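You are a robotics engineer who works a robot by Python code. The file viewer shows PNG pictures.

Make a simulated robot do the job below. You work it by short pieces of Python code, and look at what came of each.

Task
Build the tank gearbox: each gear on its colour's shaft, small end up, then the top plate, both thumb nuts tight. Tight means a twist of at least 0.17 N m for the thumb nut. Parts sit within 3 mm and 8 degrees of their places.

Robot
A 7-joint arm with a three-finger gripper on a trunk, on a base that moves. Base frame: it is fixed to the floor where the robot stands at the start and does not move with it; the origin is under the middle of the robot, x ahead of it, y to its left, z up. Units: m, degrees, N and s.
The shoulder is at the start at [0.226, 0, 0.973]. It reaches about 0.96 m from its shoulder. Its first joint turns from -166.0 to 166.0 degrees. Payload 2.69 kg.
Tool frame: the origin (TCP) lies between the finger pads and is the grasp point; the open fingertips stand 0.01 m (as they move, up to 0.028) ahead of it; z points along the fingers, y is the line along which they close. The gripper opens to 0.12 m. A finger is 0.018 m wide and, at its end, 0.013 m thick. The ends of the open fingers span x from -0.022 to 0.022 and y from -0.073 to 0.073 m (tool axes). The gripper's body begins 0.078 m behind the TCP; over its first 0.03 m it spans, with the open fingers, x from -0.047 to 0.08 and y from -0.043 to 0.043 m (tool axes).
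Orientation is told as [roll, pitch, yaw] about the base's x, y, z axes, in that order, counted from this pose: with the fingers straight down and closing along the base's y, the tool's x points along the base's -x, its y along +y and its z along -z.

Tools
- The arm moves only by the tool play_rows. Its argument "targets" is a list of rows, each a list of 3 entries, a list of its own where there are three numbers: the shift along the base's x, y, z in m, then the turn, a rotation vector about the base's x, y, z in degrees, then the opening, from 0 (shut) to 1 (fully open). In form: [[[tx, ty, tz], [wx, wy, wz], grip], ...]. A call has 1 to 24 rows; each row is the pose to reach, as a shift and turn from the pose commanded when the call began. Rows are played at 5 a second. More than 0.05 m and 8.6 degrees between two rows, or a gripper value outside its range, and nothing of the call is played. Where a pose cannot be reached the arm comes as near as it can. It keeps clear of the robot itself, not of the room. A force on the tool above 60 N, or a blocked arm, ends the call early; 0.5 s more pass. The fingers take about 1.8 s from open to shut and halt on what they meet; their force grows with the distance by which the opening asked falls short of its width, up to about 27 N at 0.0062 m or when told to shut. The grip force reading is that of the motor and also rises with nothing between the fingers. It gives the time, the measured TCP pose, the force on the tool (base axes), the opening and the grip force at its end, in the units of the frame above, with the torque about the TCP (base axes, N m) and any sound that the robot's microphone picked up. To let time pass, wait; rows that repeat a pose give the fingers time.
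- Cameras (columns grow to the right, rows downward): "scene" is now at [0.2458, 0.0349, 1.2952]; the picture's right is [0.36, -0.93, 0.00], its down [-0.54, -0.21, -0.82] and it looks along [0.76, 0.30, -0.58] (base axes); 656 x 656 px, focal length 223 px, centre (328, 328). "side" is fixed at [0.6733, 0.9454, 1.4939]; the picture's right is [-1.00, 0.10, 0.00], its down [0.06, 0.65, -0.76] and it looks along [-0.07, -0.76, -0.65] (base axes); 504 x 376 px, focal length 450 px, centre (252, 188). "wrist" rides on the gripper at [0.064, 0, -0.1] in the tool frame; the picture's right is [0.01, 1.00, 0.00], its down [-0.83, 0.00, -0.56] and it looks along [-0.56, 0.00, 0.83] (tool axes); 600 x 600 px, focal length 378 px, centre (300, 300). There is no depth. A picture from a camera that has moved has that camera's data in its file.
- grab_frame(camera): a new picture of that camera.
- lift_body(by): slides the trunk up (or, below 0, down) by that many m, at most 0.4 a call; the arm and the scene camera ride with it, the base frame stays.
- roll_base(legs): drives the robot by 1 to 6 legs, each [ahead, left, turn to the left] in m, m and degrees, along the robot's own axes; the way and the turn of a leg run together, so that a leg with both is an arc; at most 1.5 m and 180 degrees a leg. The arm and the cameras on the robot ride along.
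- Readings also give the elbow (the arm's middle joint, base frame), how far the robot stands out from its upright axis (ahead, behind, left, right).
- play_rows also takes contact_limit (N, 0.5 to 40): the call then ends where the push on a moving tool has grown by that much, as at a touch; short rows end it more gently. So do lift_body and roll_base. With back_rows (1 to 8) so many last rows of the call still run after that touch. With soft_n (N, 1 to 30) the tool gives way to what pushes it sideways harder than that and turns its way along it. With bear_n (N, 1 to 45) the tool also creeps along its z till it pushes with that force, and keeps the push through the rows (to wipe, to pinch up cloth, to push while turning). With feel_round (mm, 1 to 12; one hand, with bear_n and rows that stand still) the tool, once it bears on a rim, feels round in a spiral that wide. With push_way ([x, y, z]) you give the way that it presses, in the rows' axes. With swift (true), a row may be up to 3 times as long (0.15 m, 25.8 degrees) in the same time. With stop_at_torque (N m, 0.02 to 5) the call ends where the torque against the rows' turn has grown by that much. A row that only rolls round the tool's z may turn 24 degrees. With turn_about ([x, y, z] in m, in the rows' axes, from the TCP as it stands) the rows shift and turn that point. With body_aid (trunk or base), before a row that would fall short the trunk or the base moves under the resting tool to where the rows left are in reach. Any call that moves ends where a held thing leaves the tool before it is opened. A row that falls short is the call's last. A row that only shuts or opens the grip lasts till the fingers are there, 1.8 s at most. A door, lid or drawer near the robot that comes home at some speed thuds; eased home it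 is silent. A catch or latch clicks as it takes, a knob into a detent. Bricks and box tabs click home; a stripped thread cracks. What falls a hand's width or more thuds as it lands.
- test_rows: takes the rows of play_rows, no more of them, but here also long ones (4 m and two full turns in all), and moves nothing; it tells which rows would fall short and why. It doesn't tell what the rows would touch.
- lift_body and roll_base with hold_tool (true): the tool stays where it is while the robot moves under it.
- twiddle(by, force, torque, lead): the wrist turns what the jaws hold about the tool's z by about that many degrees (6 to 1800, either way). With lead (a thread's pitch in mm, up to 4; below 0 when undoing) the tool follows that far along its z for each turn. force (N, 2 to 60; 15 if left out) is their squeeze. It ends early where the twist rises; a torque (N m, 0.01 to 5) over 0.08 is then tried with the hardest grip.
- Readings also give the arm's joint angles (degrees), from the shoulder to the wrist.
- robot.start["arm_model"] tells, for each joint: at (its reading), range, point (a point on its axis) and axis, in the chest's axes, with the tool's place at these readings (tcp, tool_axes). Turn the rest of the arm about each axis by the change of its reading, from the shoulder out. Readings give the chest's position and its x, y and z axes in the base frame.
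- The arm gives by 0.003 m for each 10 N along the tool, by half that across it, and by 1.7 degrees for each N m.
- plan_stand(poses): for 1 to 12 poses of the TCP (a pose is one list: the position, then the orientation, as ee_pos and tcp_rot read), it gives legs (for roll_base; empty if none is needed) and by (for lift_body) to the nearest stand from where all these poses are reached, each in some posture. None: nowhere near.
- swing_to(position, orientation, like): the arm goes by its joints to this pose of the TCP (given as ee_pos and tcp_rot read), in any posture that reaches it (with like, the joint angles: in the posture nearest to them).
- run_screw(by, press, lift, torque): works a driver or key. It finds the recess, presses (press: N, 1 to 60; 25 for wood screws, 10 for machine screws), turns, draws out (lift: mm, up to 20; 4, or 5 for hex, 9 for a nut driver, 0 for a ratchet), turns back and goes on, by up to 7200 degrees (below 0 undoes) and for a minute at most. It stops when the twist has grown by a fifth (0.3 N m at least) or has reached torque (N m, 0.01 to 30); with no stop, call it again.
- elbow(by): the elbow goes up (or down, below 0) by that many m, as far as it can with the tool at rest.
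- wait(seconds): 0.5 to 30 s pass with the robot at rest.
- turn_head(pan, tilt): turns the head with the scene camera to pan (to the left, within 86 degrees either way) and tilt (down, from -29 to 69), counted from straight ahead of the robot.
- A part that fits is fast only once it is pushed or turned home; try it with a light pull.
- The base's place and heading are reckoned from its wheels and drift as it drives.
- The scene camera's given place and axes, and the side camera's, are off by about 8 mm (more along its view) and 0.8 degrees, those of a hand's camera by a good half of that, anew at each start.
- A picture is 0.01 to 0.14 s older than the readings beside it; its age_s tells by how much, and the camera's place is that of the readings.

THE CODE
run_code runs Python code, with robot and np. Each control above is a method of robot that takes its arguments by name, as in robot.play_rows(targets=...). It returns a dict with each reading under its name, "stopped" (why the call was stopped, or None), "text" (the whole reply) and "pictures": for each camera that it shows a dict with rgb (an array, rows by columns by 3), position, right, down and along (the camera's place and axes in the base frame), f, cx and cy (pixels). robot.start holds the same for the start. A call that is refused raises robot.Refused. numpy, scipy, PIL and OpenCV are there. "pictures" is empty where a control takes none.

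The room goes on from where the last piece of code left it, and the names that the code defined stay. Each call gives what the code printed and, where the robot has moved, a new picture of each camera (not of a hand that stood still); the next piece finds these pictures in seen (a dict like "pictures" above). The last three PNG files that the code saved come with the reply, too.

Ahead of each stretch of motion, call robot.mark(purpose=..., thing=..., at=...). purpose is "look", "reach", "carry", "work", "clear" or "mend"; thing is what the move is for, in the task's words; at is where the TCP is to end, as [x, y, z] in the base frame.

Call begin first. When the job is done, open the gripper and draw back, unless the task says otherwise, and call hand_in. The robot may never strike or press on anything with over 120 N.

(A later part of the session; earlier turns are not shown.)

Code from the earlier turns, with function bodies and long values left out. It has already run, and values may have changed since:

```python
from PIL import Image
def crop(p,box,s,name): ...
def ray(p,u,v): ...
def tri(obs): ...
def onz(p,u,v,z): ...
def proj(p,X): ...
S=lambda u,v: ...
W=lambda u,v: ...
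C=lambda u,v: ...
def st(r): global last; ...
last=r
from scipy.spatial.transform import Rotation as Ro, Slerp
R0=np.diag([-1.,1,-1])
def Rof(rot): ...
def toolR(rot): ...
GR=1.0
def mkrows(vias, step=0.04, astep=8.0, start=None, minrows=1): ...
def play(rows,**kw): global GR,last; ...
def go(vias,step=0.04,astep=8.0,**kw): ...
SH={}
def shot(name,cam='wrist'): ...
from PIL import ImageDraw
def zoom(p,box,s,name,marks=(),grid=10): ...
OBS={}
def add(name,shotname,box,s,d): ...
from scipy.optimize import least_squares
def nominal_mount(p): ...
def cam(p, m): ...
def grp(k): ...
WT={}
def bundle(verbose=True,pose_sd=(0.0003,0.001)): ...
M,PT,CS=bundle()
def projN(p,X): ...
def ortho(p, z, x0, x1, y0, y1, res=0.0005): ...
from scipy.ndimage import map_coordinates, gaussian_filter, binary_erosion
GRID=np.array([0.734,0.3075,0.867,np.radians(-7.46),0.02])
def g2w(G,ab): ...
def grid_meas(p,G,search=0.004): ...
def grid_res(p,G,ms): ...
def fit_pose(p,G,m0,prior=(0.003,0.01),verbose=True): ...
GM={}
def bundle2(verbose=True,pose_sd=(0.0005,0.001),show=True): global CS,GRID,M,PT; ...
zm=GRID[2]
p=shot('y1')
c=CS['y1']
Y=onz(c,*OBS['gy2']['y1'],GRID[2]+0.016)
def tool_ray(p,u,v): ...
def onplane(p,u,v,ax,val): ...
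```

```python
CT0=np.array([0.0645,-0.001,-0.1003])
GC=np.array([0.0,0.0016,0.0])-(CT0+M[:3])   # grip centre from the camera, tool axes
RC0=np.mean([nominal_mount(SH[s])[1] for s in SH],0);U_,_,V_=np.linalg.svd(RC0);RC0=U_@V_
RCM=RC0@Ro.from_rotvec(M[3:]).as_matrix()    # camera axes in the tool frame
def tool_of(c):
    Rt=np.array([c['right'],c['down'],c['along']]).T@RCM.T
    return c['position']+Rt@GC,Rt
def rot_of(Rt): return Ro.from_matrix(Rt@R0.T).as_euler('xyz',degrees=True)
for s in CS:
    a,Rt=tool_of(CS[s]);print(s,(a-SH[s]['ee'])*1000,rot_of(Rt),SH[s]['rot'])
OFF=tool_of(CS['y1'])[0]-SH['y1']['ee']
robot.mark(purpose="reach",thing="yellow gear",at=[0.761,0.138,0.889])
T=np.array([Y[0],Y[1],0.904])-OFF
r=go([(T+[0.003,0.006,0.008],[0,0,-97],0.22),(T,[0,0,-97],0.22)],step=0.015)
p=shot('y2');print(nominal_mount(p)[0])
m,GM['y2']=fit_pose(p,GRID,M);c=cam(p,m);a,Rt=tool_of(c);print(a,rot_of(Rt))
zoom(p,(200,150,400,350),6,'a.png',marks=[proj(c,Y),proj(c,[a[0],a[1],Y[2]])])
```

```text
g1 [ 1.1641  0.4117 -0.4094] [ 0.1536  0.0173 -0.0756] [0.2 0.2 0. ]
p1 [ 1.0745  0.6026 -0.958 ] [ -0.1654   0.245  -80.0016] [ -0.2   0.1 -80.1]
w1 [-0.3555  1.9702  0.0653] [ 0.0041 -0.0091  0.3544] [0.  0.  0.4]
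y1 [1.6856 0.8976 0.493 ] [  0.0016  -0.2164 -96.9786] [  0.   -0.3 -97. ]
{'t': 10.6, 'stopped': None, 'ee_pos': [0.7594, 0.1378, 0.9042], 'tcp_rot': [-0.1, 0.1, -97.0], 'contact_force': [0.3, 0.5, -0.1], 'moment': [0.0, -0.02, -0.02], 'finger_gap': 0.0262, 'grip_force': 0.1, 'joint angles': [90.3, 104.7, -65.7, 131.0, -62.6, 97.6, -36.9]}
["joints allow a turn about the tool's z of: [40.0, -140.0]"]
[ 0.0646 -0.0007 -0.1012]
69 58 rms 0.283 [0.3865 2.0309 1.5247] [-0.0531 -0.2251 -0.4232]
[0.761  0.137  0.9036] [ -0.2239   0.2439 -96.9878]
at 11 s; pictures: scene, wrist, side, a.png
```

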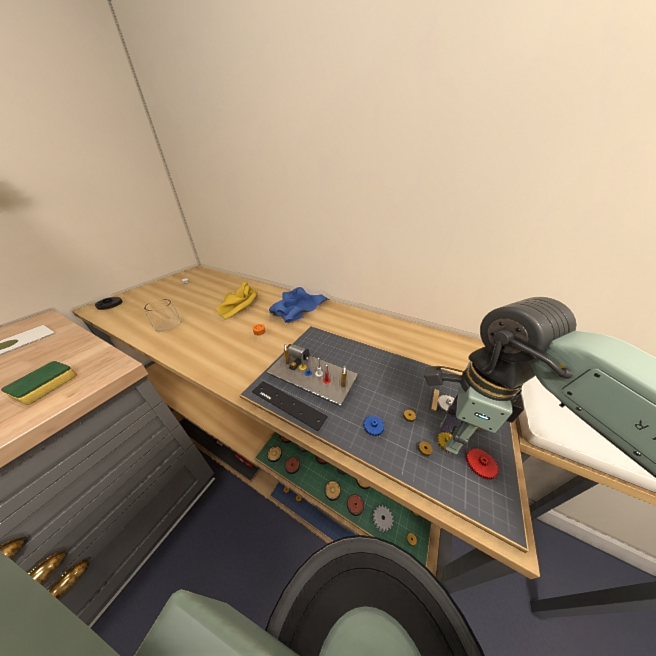

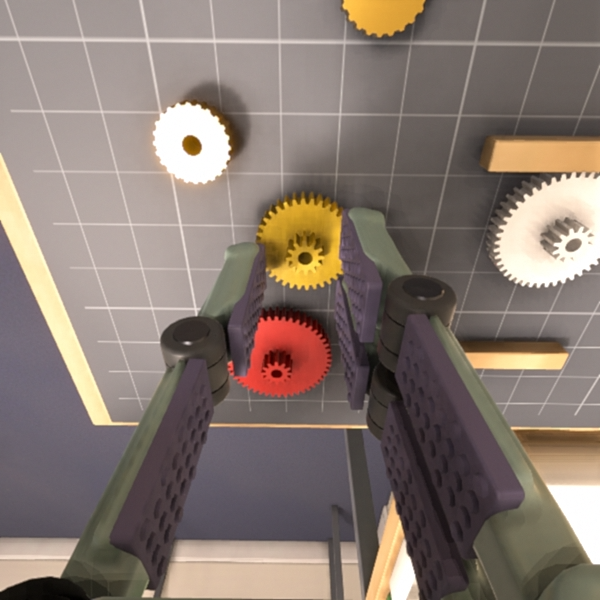

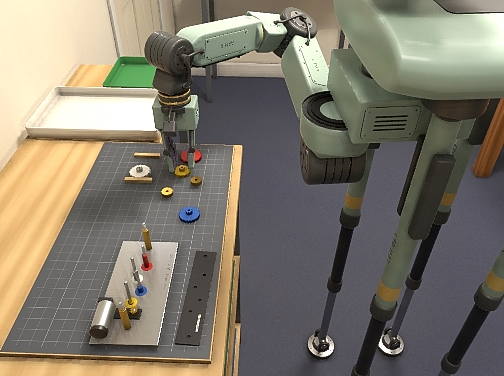

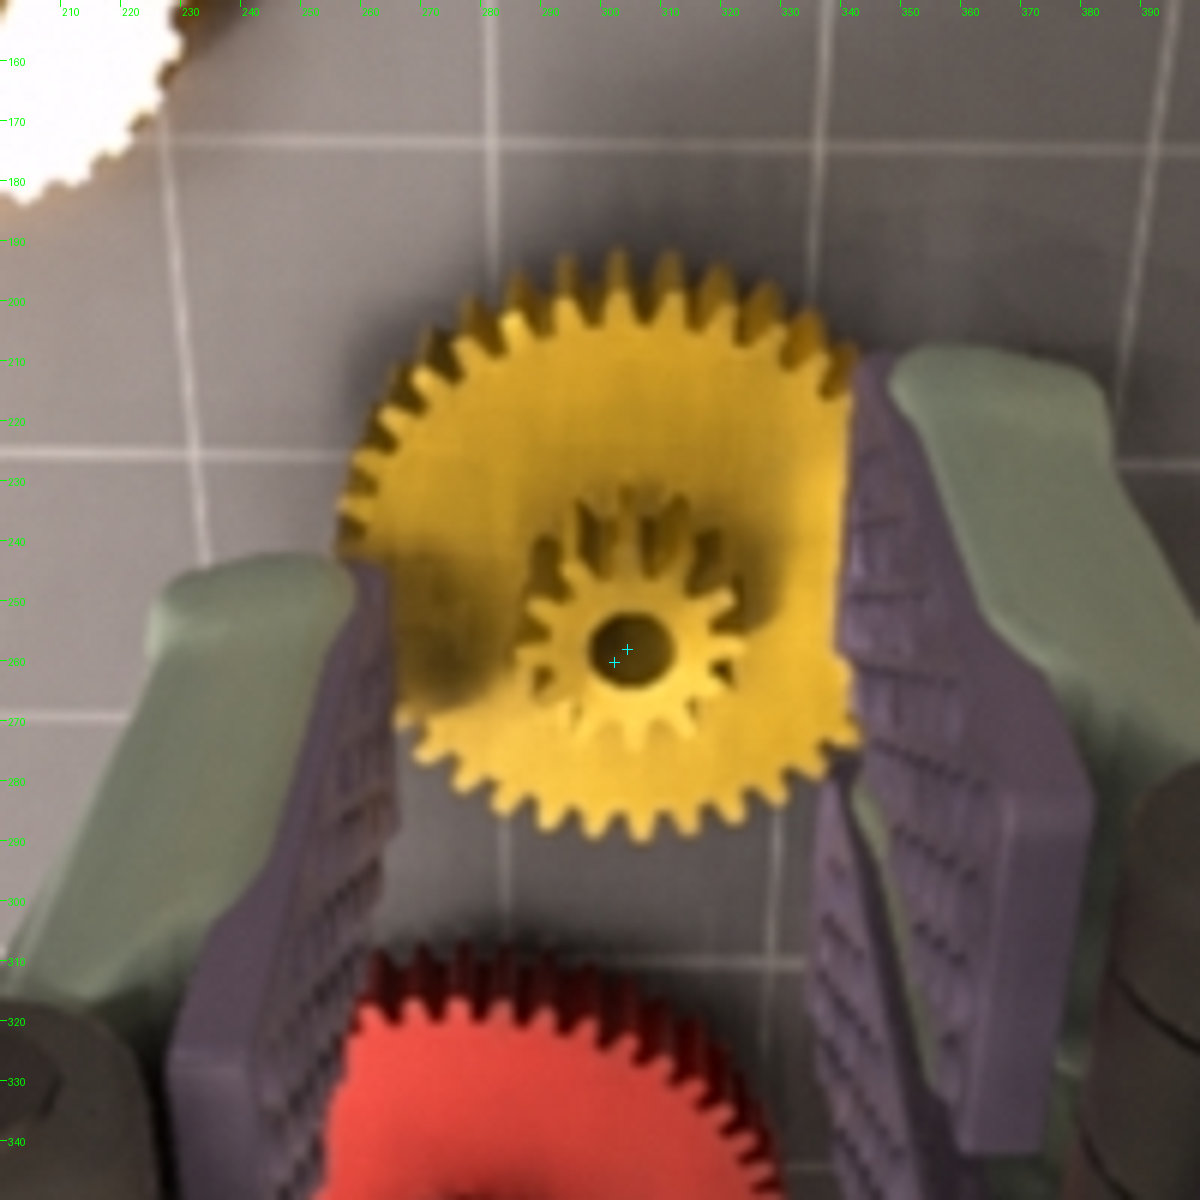

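```python
Yy=onz(c,200+632/6,150+650/6,GRID[2]+0.016);print(Yy)
d=Yy-a;d[2]=0
rows=[[[d[0],d[1],-0.005],[0,0,0],0.22]]+[[[d[0],d[1],-z],[0,0,0],0.22] for z in(0.009,0.012,0.014,0.016,0.018,0.020)]
r=play(rows,contact_limit=3)
p=shot('y3');m,GM['y3']=fit_pose(p,GRID,M);c=cam(p,m);a,Rt=tool_of(c);print(a,rot_of(Rt),a[2]-GRID[2])
zoom(p,(200,150,400,350),6,'a.png',marks=[proj(c,Yy),proj(c,[a[0],a[1],Y[2]])])
```

```text
[0.7622 0.1377 0.8796]
{'t': 11.8, 'stopped': "stopped in row 4: the force on the tool changed by as much as was asked; the commanded pose now lies on the row's line, as far along as the tool got", 'ee_pos': [0.7601, 0.1373, 0.8962], 'tcp_rot': [-0.1, 0.1, -97.0], 'contact_force': [0.1, 0.0, 0.9], 'moment': [-0.03, -0.01, 0.02], 'finger_gap': 0.0262, 'grip_force': 0.0, 'joint angles': [90.2, 104.2, -66.8, 131.6, -63.7, 97.0, -36.7]}
["joints allow a turn about the tool's z of: [40.0, -140.0]", "stopped in row 4: the force on the tool changed by as much as was asked; the commanded pose now lies on the row's line, as far along as the tool got"]
66 60 rms 0.339 [ 1.799   1.1375 -0.0757] [ 0.0135 -0.2346 -0.4675]
[0.7622 0.1372 0.8951] [ -0.2231   0.342  -96.9963] 0.03146761734960668
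at 12 s; pictures: scene, wrist, side, a.png
```

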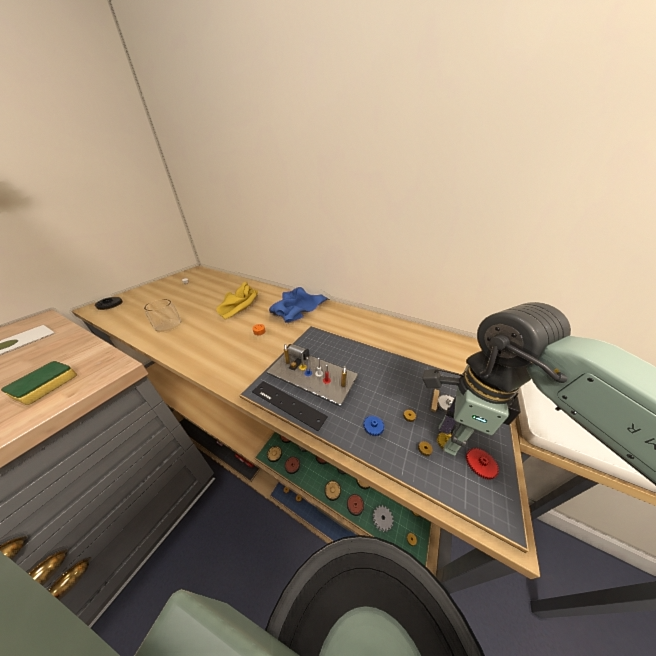

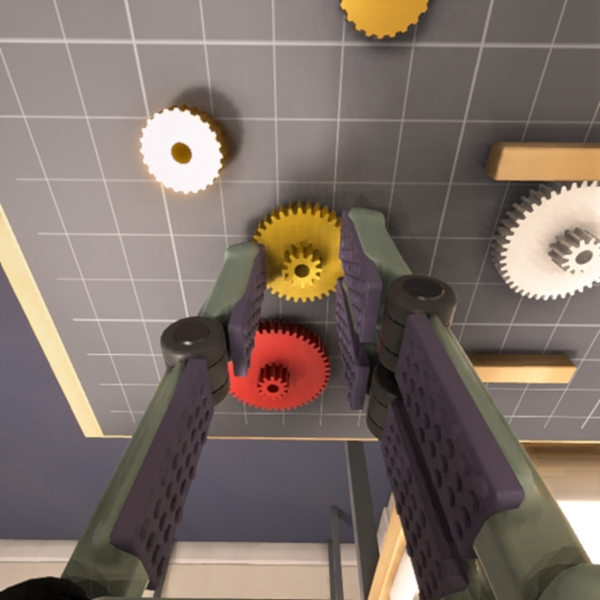

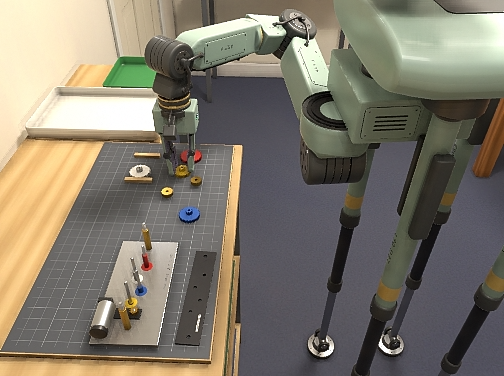

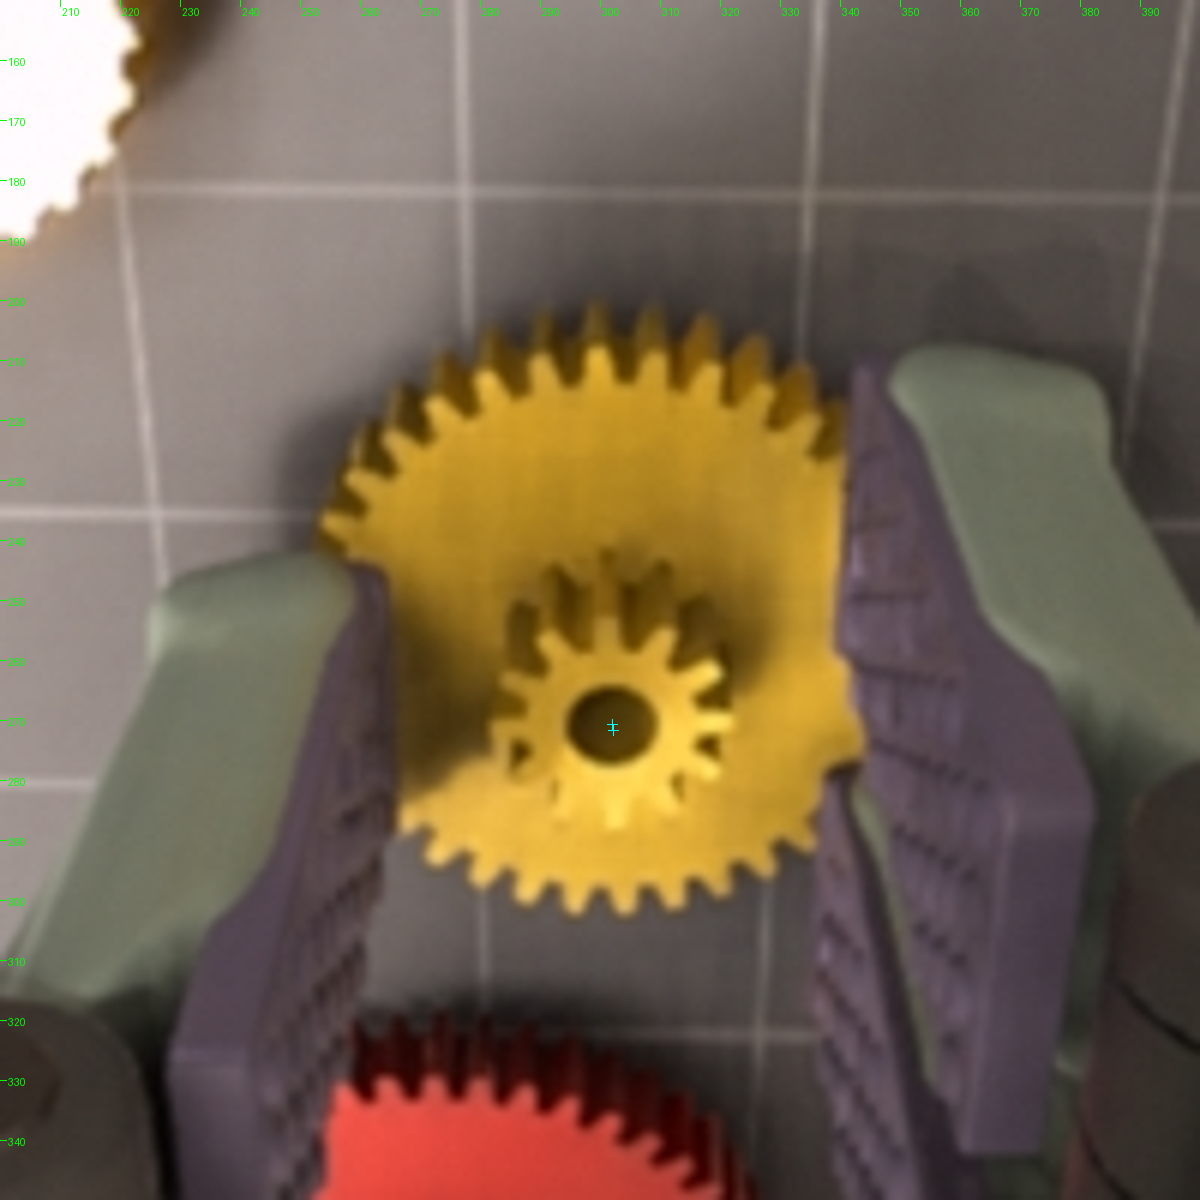

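```python
d=[0.0002,0.0017,0.001]
r=play([[d,[0,0,0],0.15],[d,[0,0,0],0.0]])
p=shot('y4');m,GM['y4']=fit_pose(p,GRID,M);c=cam(p,m);a,Rt=tool_of(c);print(a,rot_of(Rt),a[2]-GRID[2])
zoom(p,(220,170,380,330),7,'a.png',marks=[proj(c,Yy),proj(c,[a[0],a[1],Y[2]])])
```

```text
{'t': 12.7, 'stopped': None, 'ee_pos': [0.7601, 0.1381, 0.8966], 'tcp_rot': [-0.1, 0.1, -97.0], 'contact_force': [-1.1, -0.5, 0.5], 'moment': [0.0, -0.01, 0.02], 'finger_gap': 0.0104, 'grip_force': 26.8, 'joint angles': [90.1, 104.3, -66.6, 131.6, -63.5, 97.0, -36.5]}
["joints allow a turn about the tool's z of: [40.0, -140.0]"]
77 67 rms 0.309 [1.5784 1.6383 1.3126] [-0.0388 -0.1714 -0.2636]
[0.7617 0.1382 0.8962] [ -0.0812   0.2766 -96.9992] 0.032553548844613145
at 13 s; pictures: scene, wrist, side, a.png
```

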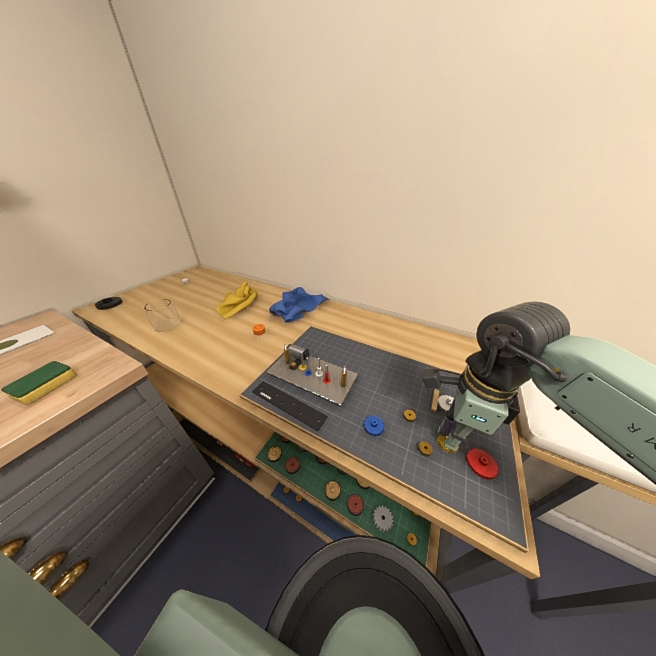

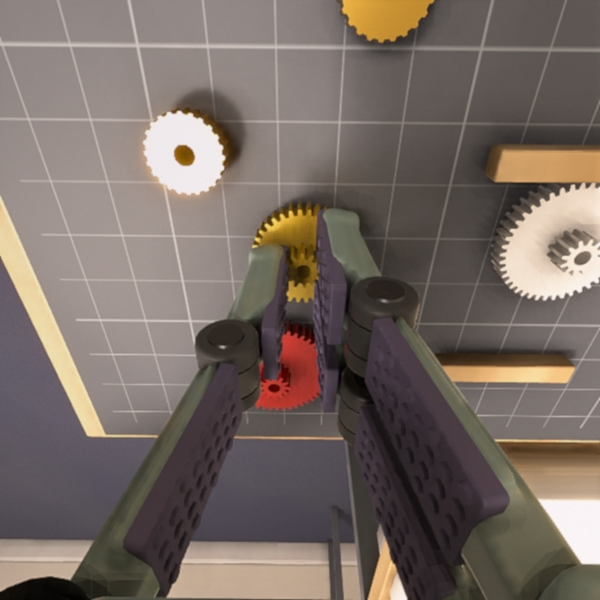

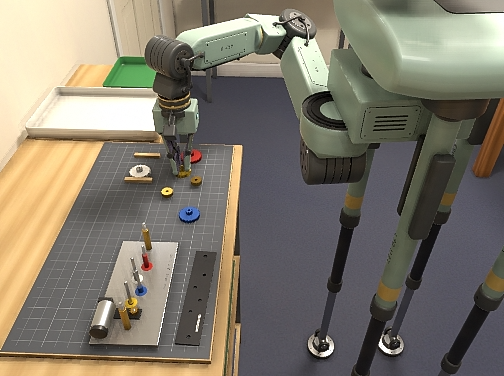

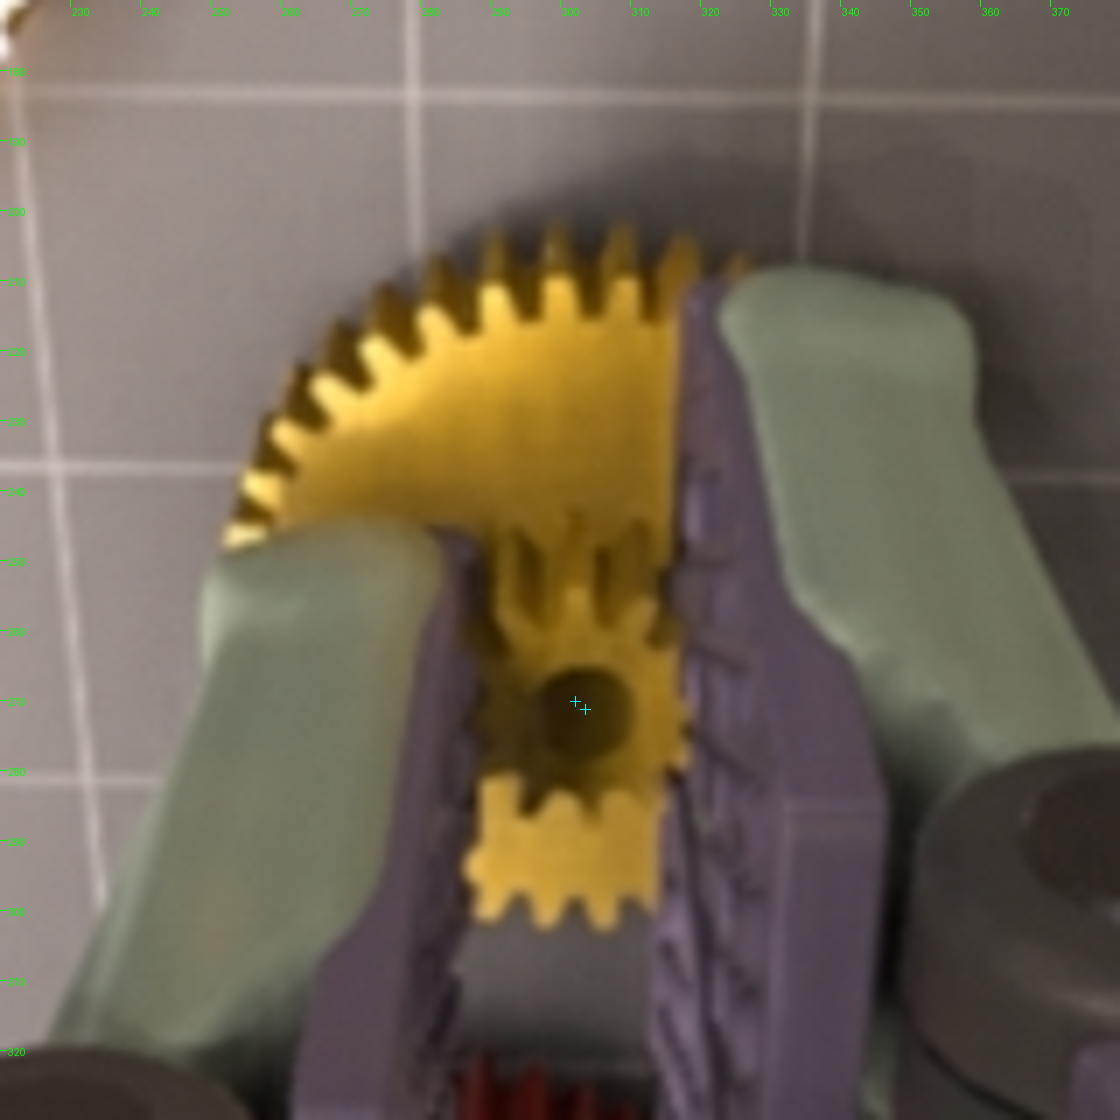

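```python
from scipy.interpolate import PchipInterpolator
def flow(vias,vmax=0.04,amax=7.5,ease=True,maxrows=24):
    # smooth rows through vias (pos, rot, grip), from the measured pose; slow at both ends
    p0=np.array(last['ee_pos']);r0=Rof(last['tcp_rot'])
    K=[np.r_[p0,np.array(last['tcp_rot'],float),GR]]+[np.r_[v[0],v[1],v[2]] for v in vias]
    K=np.array(K)
    for i in range(1,len(K)): K[i,5]=K[i-1,5]+(K[i,5]-K[i-1,5]+180)%360-180
    L=np.r_[0,np.cumsum([max(np.linalg.norm(K[i+1,:3]-K[i,:3])/vmax,np.linalg.norm(K[i+1,3:6]-K[i,3:6])/amax,1e-3) for i in range(len(K)-1)])]
    f=PchipInterpolator(L,K)
    for n in range(max(2,int(np.ceil(L[-1]))+(1 if ease else 0)),60):
        w=np.ones(n)
        if ease: w[0]=0.5;w[-1]=0.35; w[-2]=min(w[-2],0.75)
        Q=f(np.cumsum(w)/w.sum()*L[-1]);A=np.vstack([K[0],Q])
        if np.linalg.norm(np.diff(A[:,:3],axis=0),axis=1).max()<=min(0.049,vmax*1.2) and np.linalg.norm(np.diff(A[:,3:6],axis=0),axis=1).max()<=8.4: break
    assert n<=maxrows,n
    return [[[float(x) for x in q[:3]-p0],[float(x) for x in (Rof(q[3:6])*r0.inv()).as_rotvec(degrees=True)],float(np.clip(q[6],0,1))] for q in Q]
def look(name,prior=(0.003,0.01)):
    p=shot(name);m,GM[name]=fit_pose(p,GRID,M,prior);c=cam(p,m);a,Rt=tool_of(c)
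    print(name,'tool',a,rot_of(Rt).round(2),'h',round((a[2]-GRID[2])*1000,1),'off',((a-p['ee'])*1000).round(1))
    return p,c,a,Rt
S_=PT['sh_yel'];OFF=np.array([0.0016,0.0002,-0.0005])
T=np.array([S_[0],S_[1],S_[2]+0.0325+0.008])-OFF
robot.mark(purpose="carry",thing="yellow gear",at=[float(T[0]),float(T[1]),0.91])
e=np.array(last['ee_pos'])
rows=flow([(e+[0,0.003,0.035],[0,0,-97],0),([0.79,0.27,0.988],[0,0,-97],0),([T[0]-0.003,T[1]-0.04,0.99],[0,0,-97],0),(T,[0,0,-97],0)])
print(len(rows),robot.test_rows(targets=rows)['text'])
r=play(rows)
p,c,a,Rt=look('y5')
zoom(p,(200,20,400,330),4,'a.png',marks=[proj(c,PT[k]) for k in PT])
```

```text
12 every row is in reach
{'t': 15.6, 'stopped': None, 'ee_pos': [0.8314, 0.4903, 0.9685], 'tcp_rot': [0.2, -0.1, -97.0], 'contact_force': [0.4, -0.1, 0.0], 'moment': [-0.01, -0.02, 0.01], 'finger_gap': 0.0104, 'grip_force': 26.9, 'joint angles': [25.2, 114.6, -73.3, 103.2, -62.1, 99.1, 1.4]}
["joints allow a turn about the tool's z of: [170.0, -180.0]"]
167 159 rms 0.281 [5.1787 3.916  0.2925] [-0.2139 -0.1683 -0.3527]
y5 tool [0.837  0.4929 0.9673] [  0.18   0.01 -97.04] h 103.7 off [ 5.6  2.6 -1.2]
at 16 s; pictures: scene, wrist, side, a.png
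```

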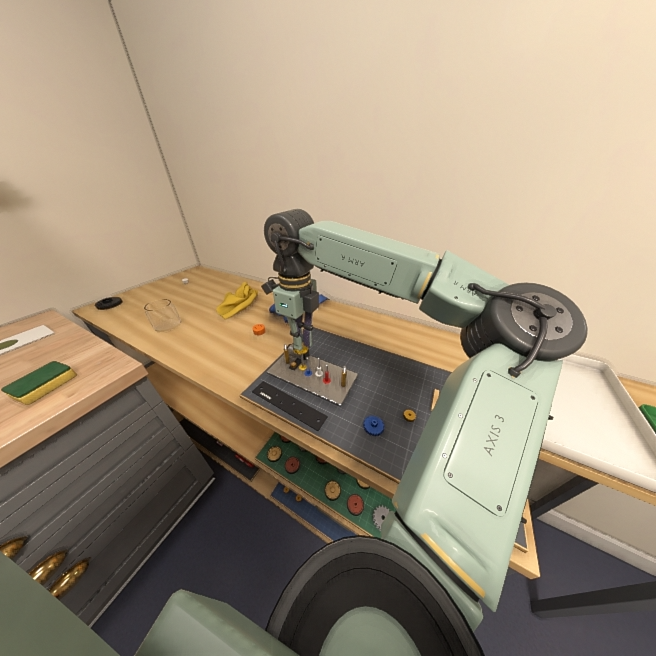

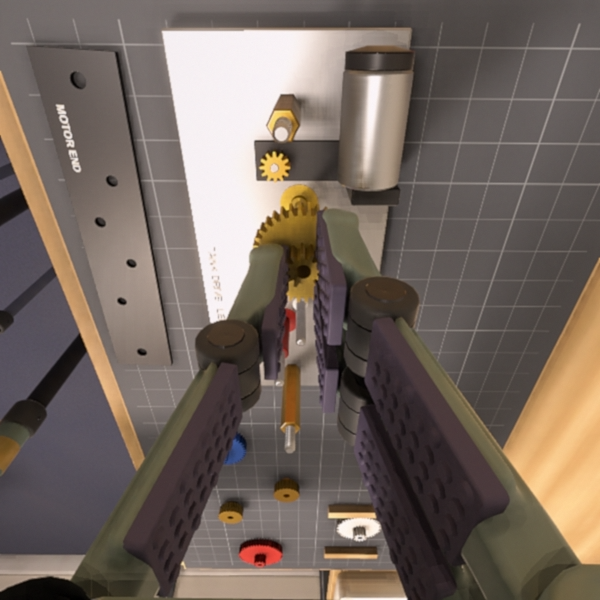

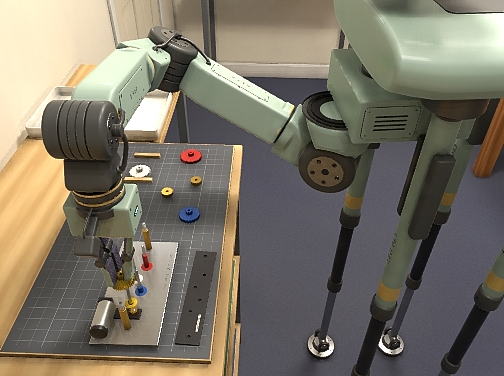

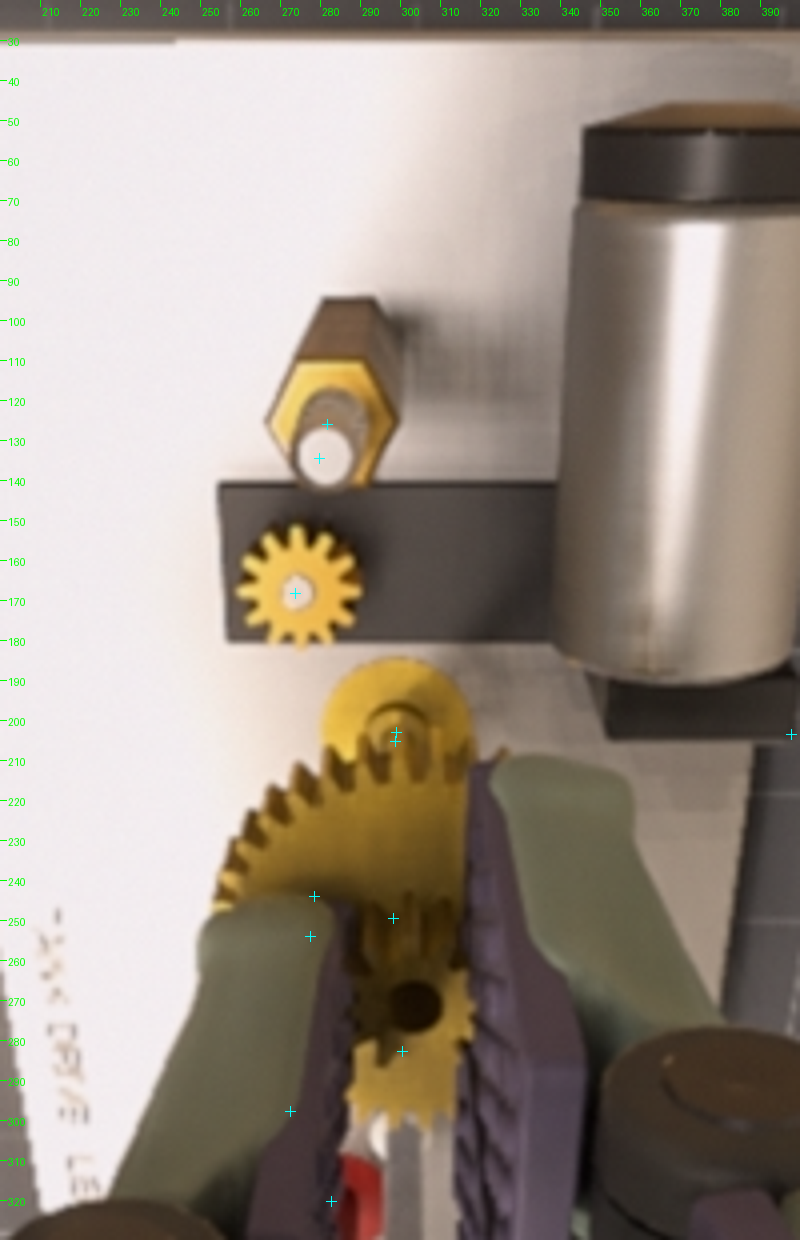

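```python
zoom(p,(250,90,330,220),10,'a.png')
zoom(p,(20,30,190,380),4,'b.png',marks=[proj(c,PT[k]) for k in PT])
zoom(p,(260,250,340,470),6,'c.png',marks=[proj(c,PT[k]) for k in PT])
```

```text
at 16 s; pictures: a.png, b.png, c.png
```

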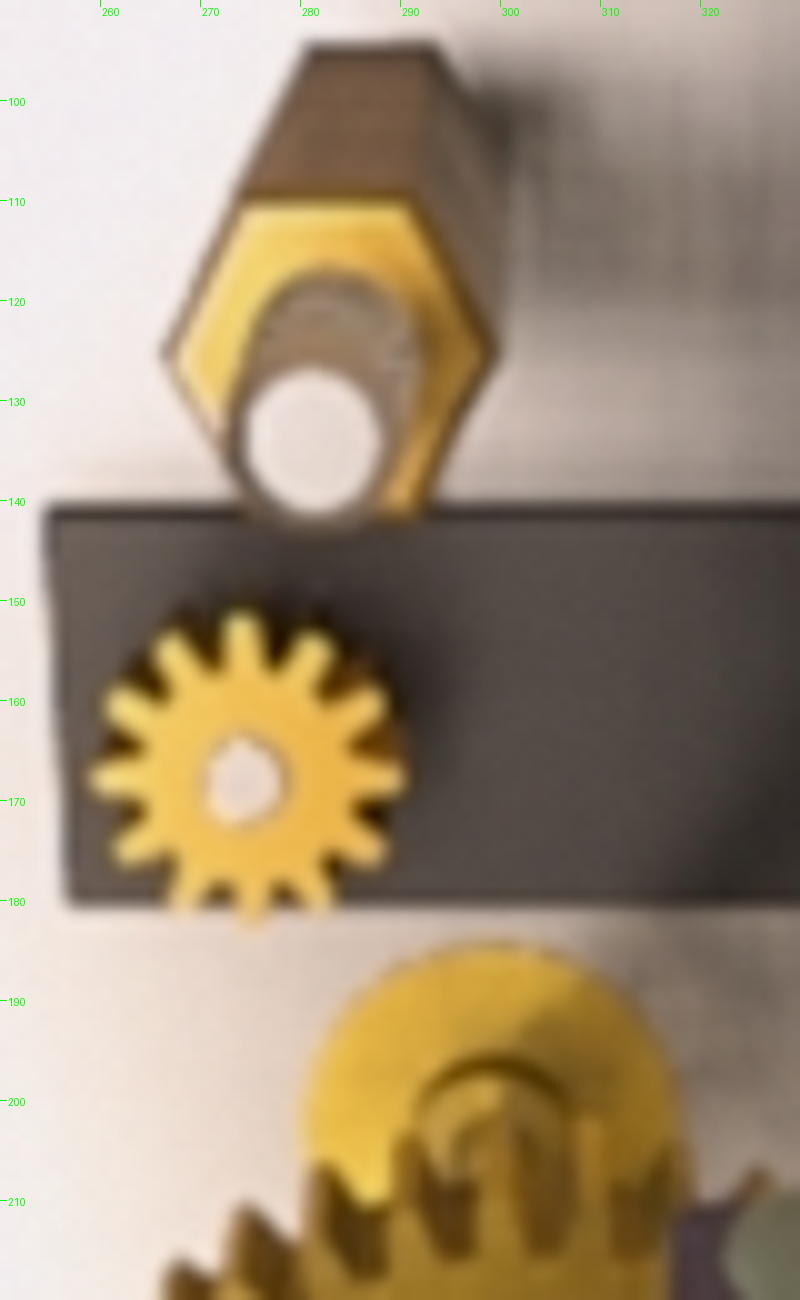

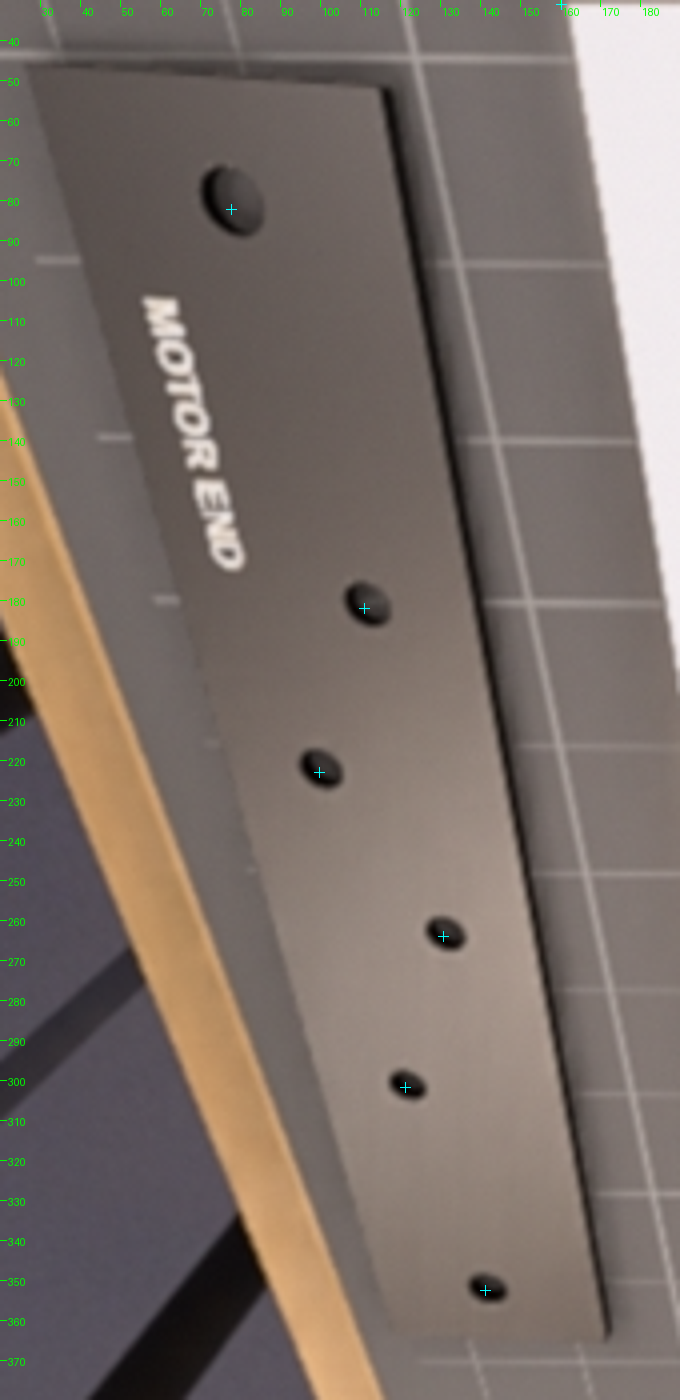

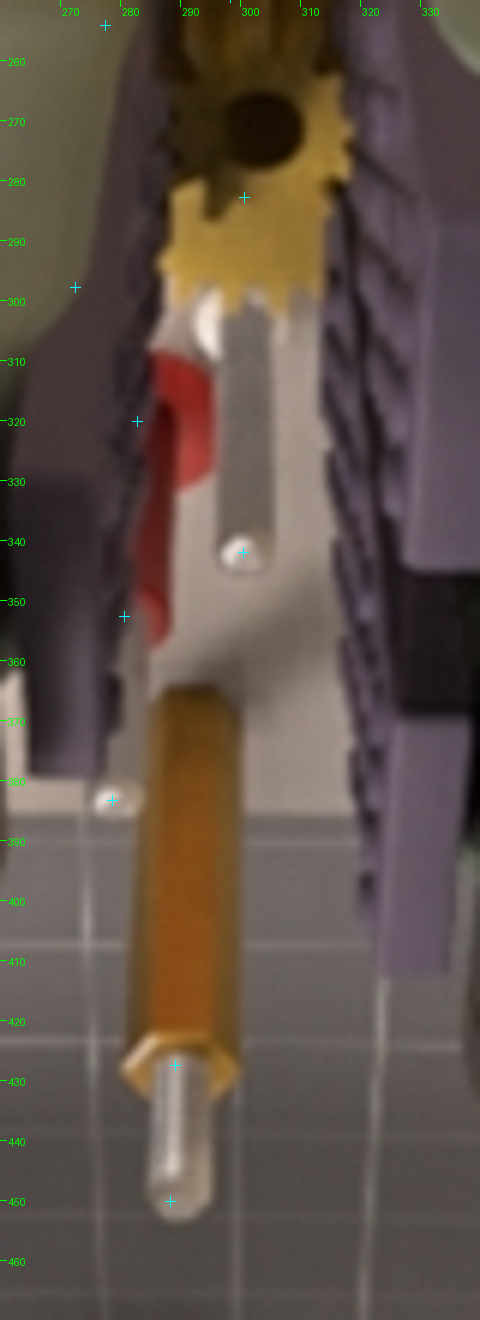

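```python
add(0,'y5',(250,90),10,{'studL':(313,441),'soL':(331,354),'pin':(246,779),'r_yel':(494,1130)})
add(0,'y5',(20,30),4,{'h6':(232,201),'h5':(367,604),'h4':(321,769),'h3':(446,933),'h2':(407,1085),'h1':(488,1288)})
add(0,'y5',(260,250),6,{'sh_white':(244,556),'sh_red':(117,803),'soR':(181,1069),'studR':(179,1202)})
OBS['gy2']['y2']=(200+632/6,150+650/6);OBS['gy2']['y3']=(200+611/6,150+725/6)
OBS['nA']['y2']=(192,145.3);WT['nA']=0.8
bundle2(pose_sd=(0.0015,0.0015))
def teeth(n,ph,m=0.001,rt=None):
    rp=n*m/2;rt=rt or rp+m;rr=rp-1.25*m;P=[]
    for k in range(n):
        a0=ph+2*np.pi*k/n
        for rad,w in((rr,0.95*m),(rp,0.72*m),(rt,0.33*m),(rt,-0.33*m),(rp,-0.72*m),(rr,-0.95*m)):
            P.append([rad*np.cos(a0-w/rad),rad*np.sin(a0-w/rad),0])
    return np.array(P+[P[0]])
def circ(r,n=48): t=np.linspace(0,2*np.pi,n+1);return np.c_[r*np.cos(t),r*np.sin(t),0*t]
def overlay(p,c,box,s,curves,name):
    im=Image.fromarray(p['rgb']).crop(box);im=im.resize((int(im.width*s),int(im.height*s)),Image.BICUBIC);d=ImageDraw.Draw(im)
    for X,col in curves:
        uv=(projN(c,X)-box[:2])*s;d.line([tuple(q) for q in uv],fill=col)
    im.save(name)
G=PT['gy2'];ph=np.radians(83.7)
overlay(SH['y3'],CS['y3'],(240,190,360,310),9,[(teeth(36,ph)+[G[0],G[1],GRID[2]+0.006],(255,0,0)),(teeth(36,ph)+[G[0],G[1],GRID[2]],(0,255,255)),(teeth(12,ph)+G,(0,0,255)),(circ(0.0027)+G,(0,255,0))],'a.png')
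```

```text
w1 grid rms 0.221; g1 grid rms 0.248; p1 grid rms 0.3; y1 grid rms 0.278; y2 grid rms 0.271; y3 grid rms 0.337; y4 grid rms 0.307; y5 grid rms 0.28; 
mount [2.1405 0.5634 0.0612] [-0.138  -0.088  -0.4908] sd [1.1363 1.077  3.9993] [0.0411 0.1275 0.1879] rms 0.3926715875164348
grid [0.7325 0.3086 0.8651] -6.811499699296585 19.917693291698935
g1 [0.72 0.51 1.18] [-0.18  0.   -0.02]
p1 [-0.11 -0.21 -0.87] [ 0.08  0.07 -0.01]
w1 [-0.54 -0.56 -0.11] [-0.03  0.01  0.07]
y1 [-0.62  0.25 -0.61] [-0.08 -0.05 -0.02]
y2 [-1.1   0.08  0.78] [ 0.06 -0.01 -0.02]
y3 [ 0.35 -0.61 -0.81] [ 0.12 -0.07 -0.13]
y4 [ 0.09 -0.21  0.55] [0.08 0.02 0.1 ]
y5 [ 1.61  0.85 -0.07] [-0.08  0.02  0.  ]
studR [0.8143 0.3708 0.9388] 73.7
r_red [0.8141 0.4137 0.8746] 9.5
sp_red [0.8141 0.4137 0.9053] 40.2
sh_red [0.8141 0.4137 0.9291] 64.0
r_white [0.8284 0.4402 0.8746] 9.5
sh_white [0.8284 0.4402 0.9291] 64.0
soR [0.8143 0.3708 0.9238] 58.6
bc3 [0.8644 0.3485 0.8746] 9.5
r_blue [0.819  0.4669 0.8746] 9.5
sp_blue [0.819  0.4669 0.887 ] 21.9
sh_blue [0.819  0.4669 0.9291] 64.0
r_yel [0.833  0.489  0.8746] 9.5
sp_yel [0.833  0.489  0.8776] 12.5
sh_yel [0.833  0.489  0.9291] 64.0
pin [0.8239 0.5114 0.8867] 21.6
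studL [0.8327 0.5347 0.9388] 73.7
soL [0.8327 0.5347 0.9238] 58.6
brk1 [0.8794 0.4921 0.898 ] 32.8
bc2 [0.784  0.5687 0.8746] 9.5
h2 [0.7134 0.4356 0.8688] 3.7
h3 [0.7292 0.4612 0.8688] 3.7
h4 [0.7213 0.4882 0.8688] 3.7
h5 [0.7364 0.5095 0.8688] 3.7
h6 [0.7389 0.5552 0.8688] 3.7
h1 [0.7112 0.3926 0.8688] 3.7
bc1 [0.7614 0.3606 0.8746] 9.5
nA [0.7296 0.1811 0.8784] 13.3
nB [0.7899 0.215  0.8791] 14.0
gr [0.7425 0.0827 0.8814] 16.3
gy2 [0.7612 0.1392 0.8817] 16.6
gw [0.8542 0.1372 0.8853] 20.2
big {}
at 16 s; pictures: a.png
```

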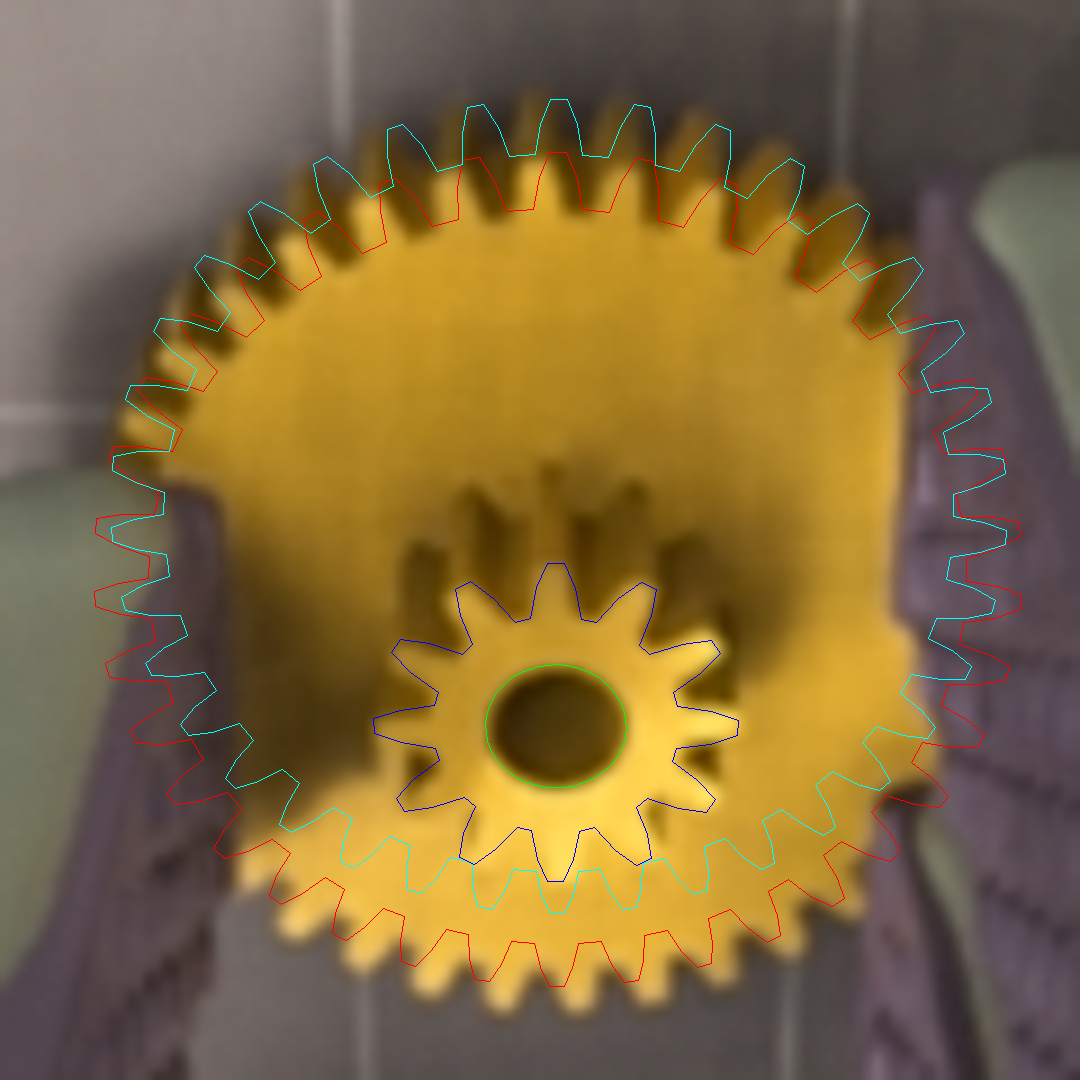

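```python
from scipy.optimize import minimize
import inspect
src_b=None
def dense(P,ds=0.0003):
    out=[];nr=[]
    for a_,b_ in zip(P[:-1],P[1:]):
        L=np.linalg.norm(b_-a_);n=max(1,int(round(L/ds)));t=(b_-a_)/L
        for i in range(n): out.append(a_+(b_-a_)*(i+.5)/n);nr.append([t[1],-t[0],0])
    return np.array(out),np.array(nr)
def edge_score(img,c,X,N,d=0.00035,mask=None):
    u1=projN(c,X-N*d);u2=projN(c,X+N*d)
    g=map_coordinates(img,[u1[:,1]-.5,u1[:,0]-.5],order=1)-map_coordinates(img,[u2[:,1]-.5,u2[:,0]-.5],order=1)
    if mask is not None: g=g*mask
    return g.sum()
def lum(p,s=0.5): return gaussian_filter(np.log(p['rgb'].astype(float).mean(2)+20),s)
def fit_gear(p,c,X0,n,free='xyp',vis=None,rt=None,img=None,ph0=None):
    img=lum(p) if img is None else img
    P,N=dense(teeth(n,0,rt=rt))
    def f(v,mask):
        Rz=Ro.from_euler('z',v[3]/ (n*0.5)).as_matrix()
        return -edge_score(img,c,(P*(1+v[4]/(n*.5)))@Rz.T+X0+v[:3]*0.001,N@Rz.T,mask=mask)
    idx=[i for i,k in enumerate('xyzpr') if k in free];best=None
    for ph in (np.arange(4)*np.pi/4 if ph0 is None else [ph0*n*.5]):
        v0=np.zeros(5);v0[3]=ph
        uv=projN(c,P@Ro.from_euler('z',ph/(n*.5)).as_matrix().T+X0);mask=vis(uv[:,0],uv[:,1]) if vis else np.ones(len(P),bool)
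        def g(w):
            v=v0.copy();v[idx]=w;return f(v,mask)/mask.sum()
        s=minimize(g,v0[idx],method='Nelder-Mead',options=dict(initial_simplex=np.vstack([v0[idx],v0[idx]+0.3*np.eye(len(idx))]),xatol=0.005,fatol=1e-5))
        if best is None or s.fun<best[0]: v=v0.copy();v[idx]=s.x;best=(s.fun,v)
    v=best[1];return X0+v[:3]*0.001,(v[3]/(n*.5))%(2*np.pi/n),v[4],-best[0]
zm=GRID[2]
for s,vis in(('y2',lambda u,v:(u<338)&((v<240)|(u>270))),('y3',lambda u,v:(u<335)&((v<240)|(u>270)))):
    X,ph,dr,sc=fit_gear(SH[s],CS[s],np.array([G[0],G[1],zm+0.007]),36,'zpr',vis);print(s,X,(X[2]-zm)*1000,np.degrees(ph),dr,sc)
    X,ph,dr,sc=fit_gear(SH[s],CS[s],np.array([G[0],G[1],zm+0.007]),36,'xypr',vis);print(s,X,(X[2]-zm)*1000,np.degrees(ph),dr,sc)
vis4=lambda u,v:((u<315)&(v<244))|((u>288)&(u<313)&(v>285))
X4,ph4,dr,sc=fit_gear(SH['y4'],CS['y4'],np.array([G[0],G[1],zm+0.007]),36,'xypr',vis4);print('y4',X4,np.degrees(ph4),dr,sc)
B4=onz(CS['y4'],303.6,271.7,G[2]);print(B4)
a4,R4=tool_of(CS['y4']);a5,R5=tool_of(CS['y5'])
inh=R4.T@(X4-a4);inb=R4.T@(B4-a4);print('in hand',inh,inb)
X5=a5+R5@inh;print(X5,a5+R5@inb,PT['sh_yel'])
X5f,ph5,dr,sc=fit_gear(SH['y5'],CS['y5'],X5,36,'xypr',vis4);print('y5',X5f,np.degrees(ph5),dr,sc)
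Xp,php,dr,sc=fit_gear(SH['y5'],CS['y5'],PT['pin'],12,'xypr',lambda u,v:v<178);print('pin',Xp,np.degrees(php),dr,sc)
overlay(SH['y5'],CS['y5'],(240,140,340,310),7,[(teeth(36,ph4)+X5,(255,0,0)),(teeth(36,ph4)+X5-[0,0,0.007],(0,255,255)),(teeth(12,php)+Xp,(0,0,255)),(circ(0.0027)+a5+R5@inb,(0,255,0))],'a.png')
overlay(SH['y4'],CS['y4'],(240,190,360,310),9,[(teeth(36,ph4)+X4,(255,0,0)),(teeth(36,ph4)+X4-[0,0,0.007],(0,255,255)),(circ(0.0027)+B4,(0,255,0))],'b.png')
```

```text
y2 [0.7612 0.1392 0.8728] 7.715212862077991 6.362054277177973 0.42040350139092264 0.3807568936002969
y2 [0.7612 0.1389 0.8721] 7.000000000000006 6.344345095720118 0.5130700745462947 0.3793778711238782
y3 [0.7612 0.1392 0.8728] 7.631804299714551 6.289551921895506 0.37883946294414095 0.40222331606291073
y3 [0.7613 0.1389 0.8721] 7.000000000000006 6.330405533189792 0.4839116853798353 0.4043484302337595
y4 [0.7611 0.1388 0.8721] 7.539311661099432 0.5478029532808664 0.4821594800111509
[0.7613 0.1391 0.8817]
in hand [-0.0002  0.0004  0.0248] [0.0001 0.0005 0.0152]
[0.835  0.4915 0.9428] [0.8351 0.4918 0.9524] [0.833  0.489  0.9291]
y5 [0.8347 0.4914 0.9428] 6.691037680673205 0.378859612338608 0.22517742340476782
pin [0.824  0.5114 0.8867] 23.68731245507832 0.41157673650387017 0.5256717404643783
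at 16 s; pictures: a.png, b.png
```

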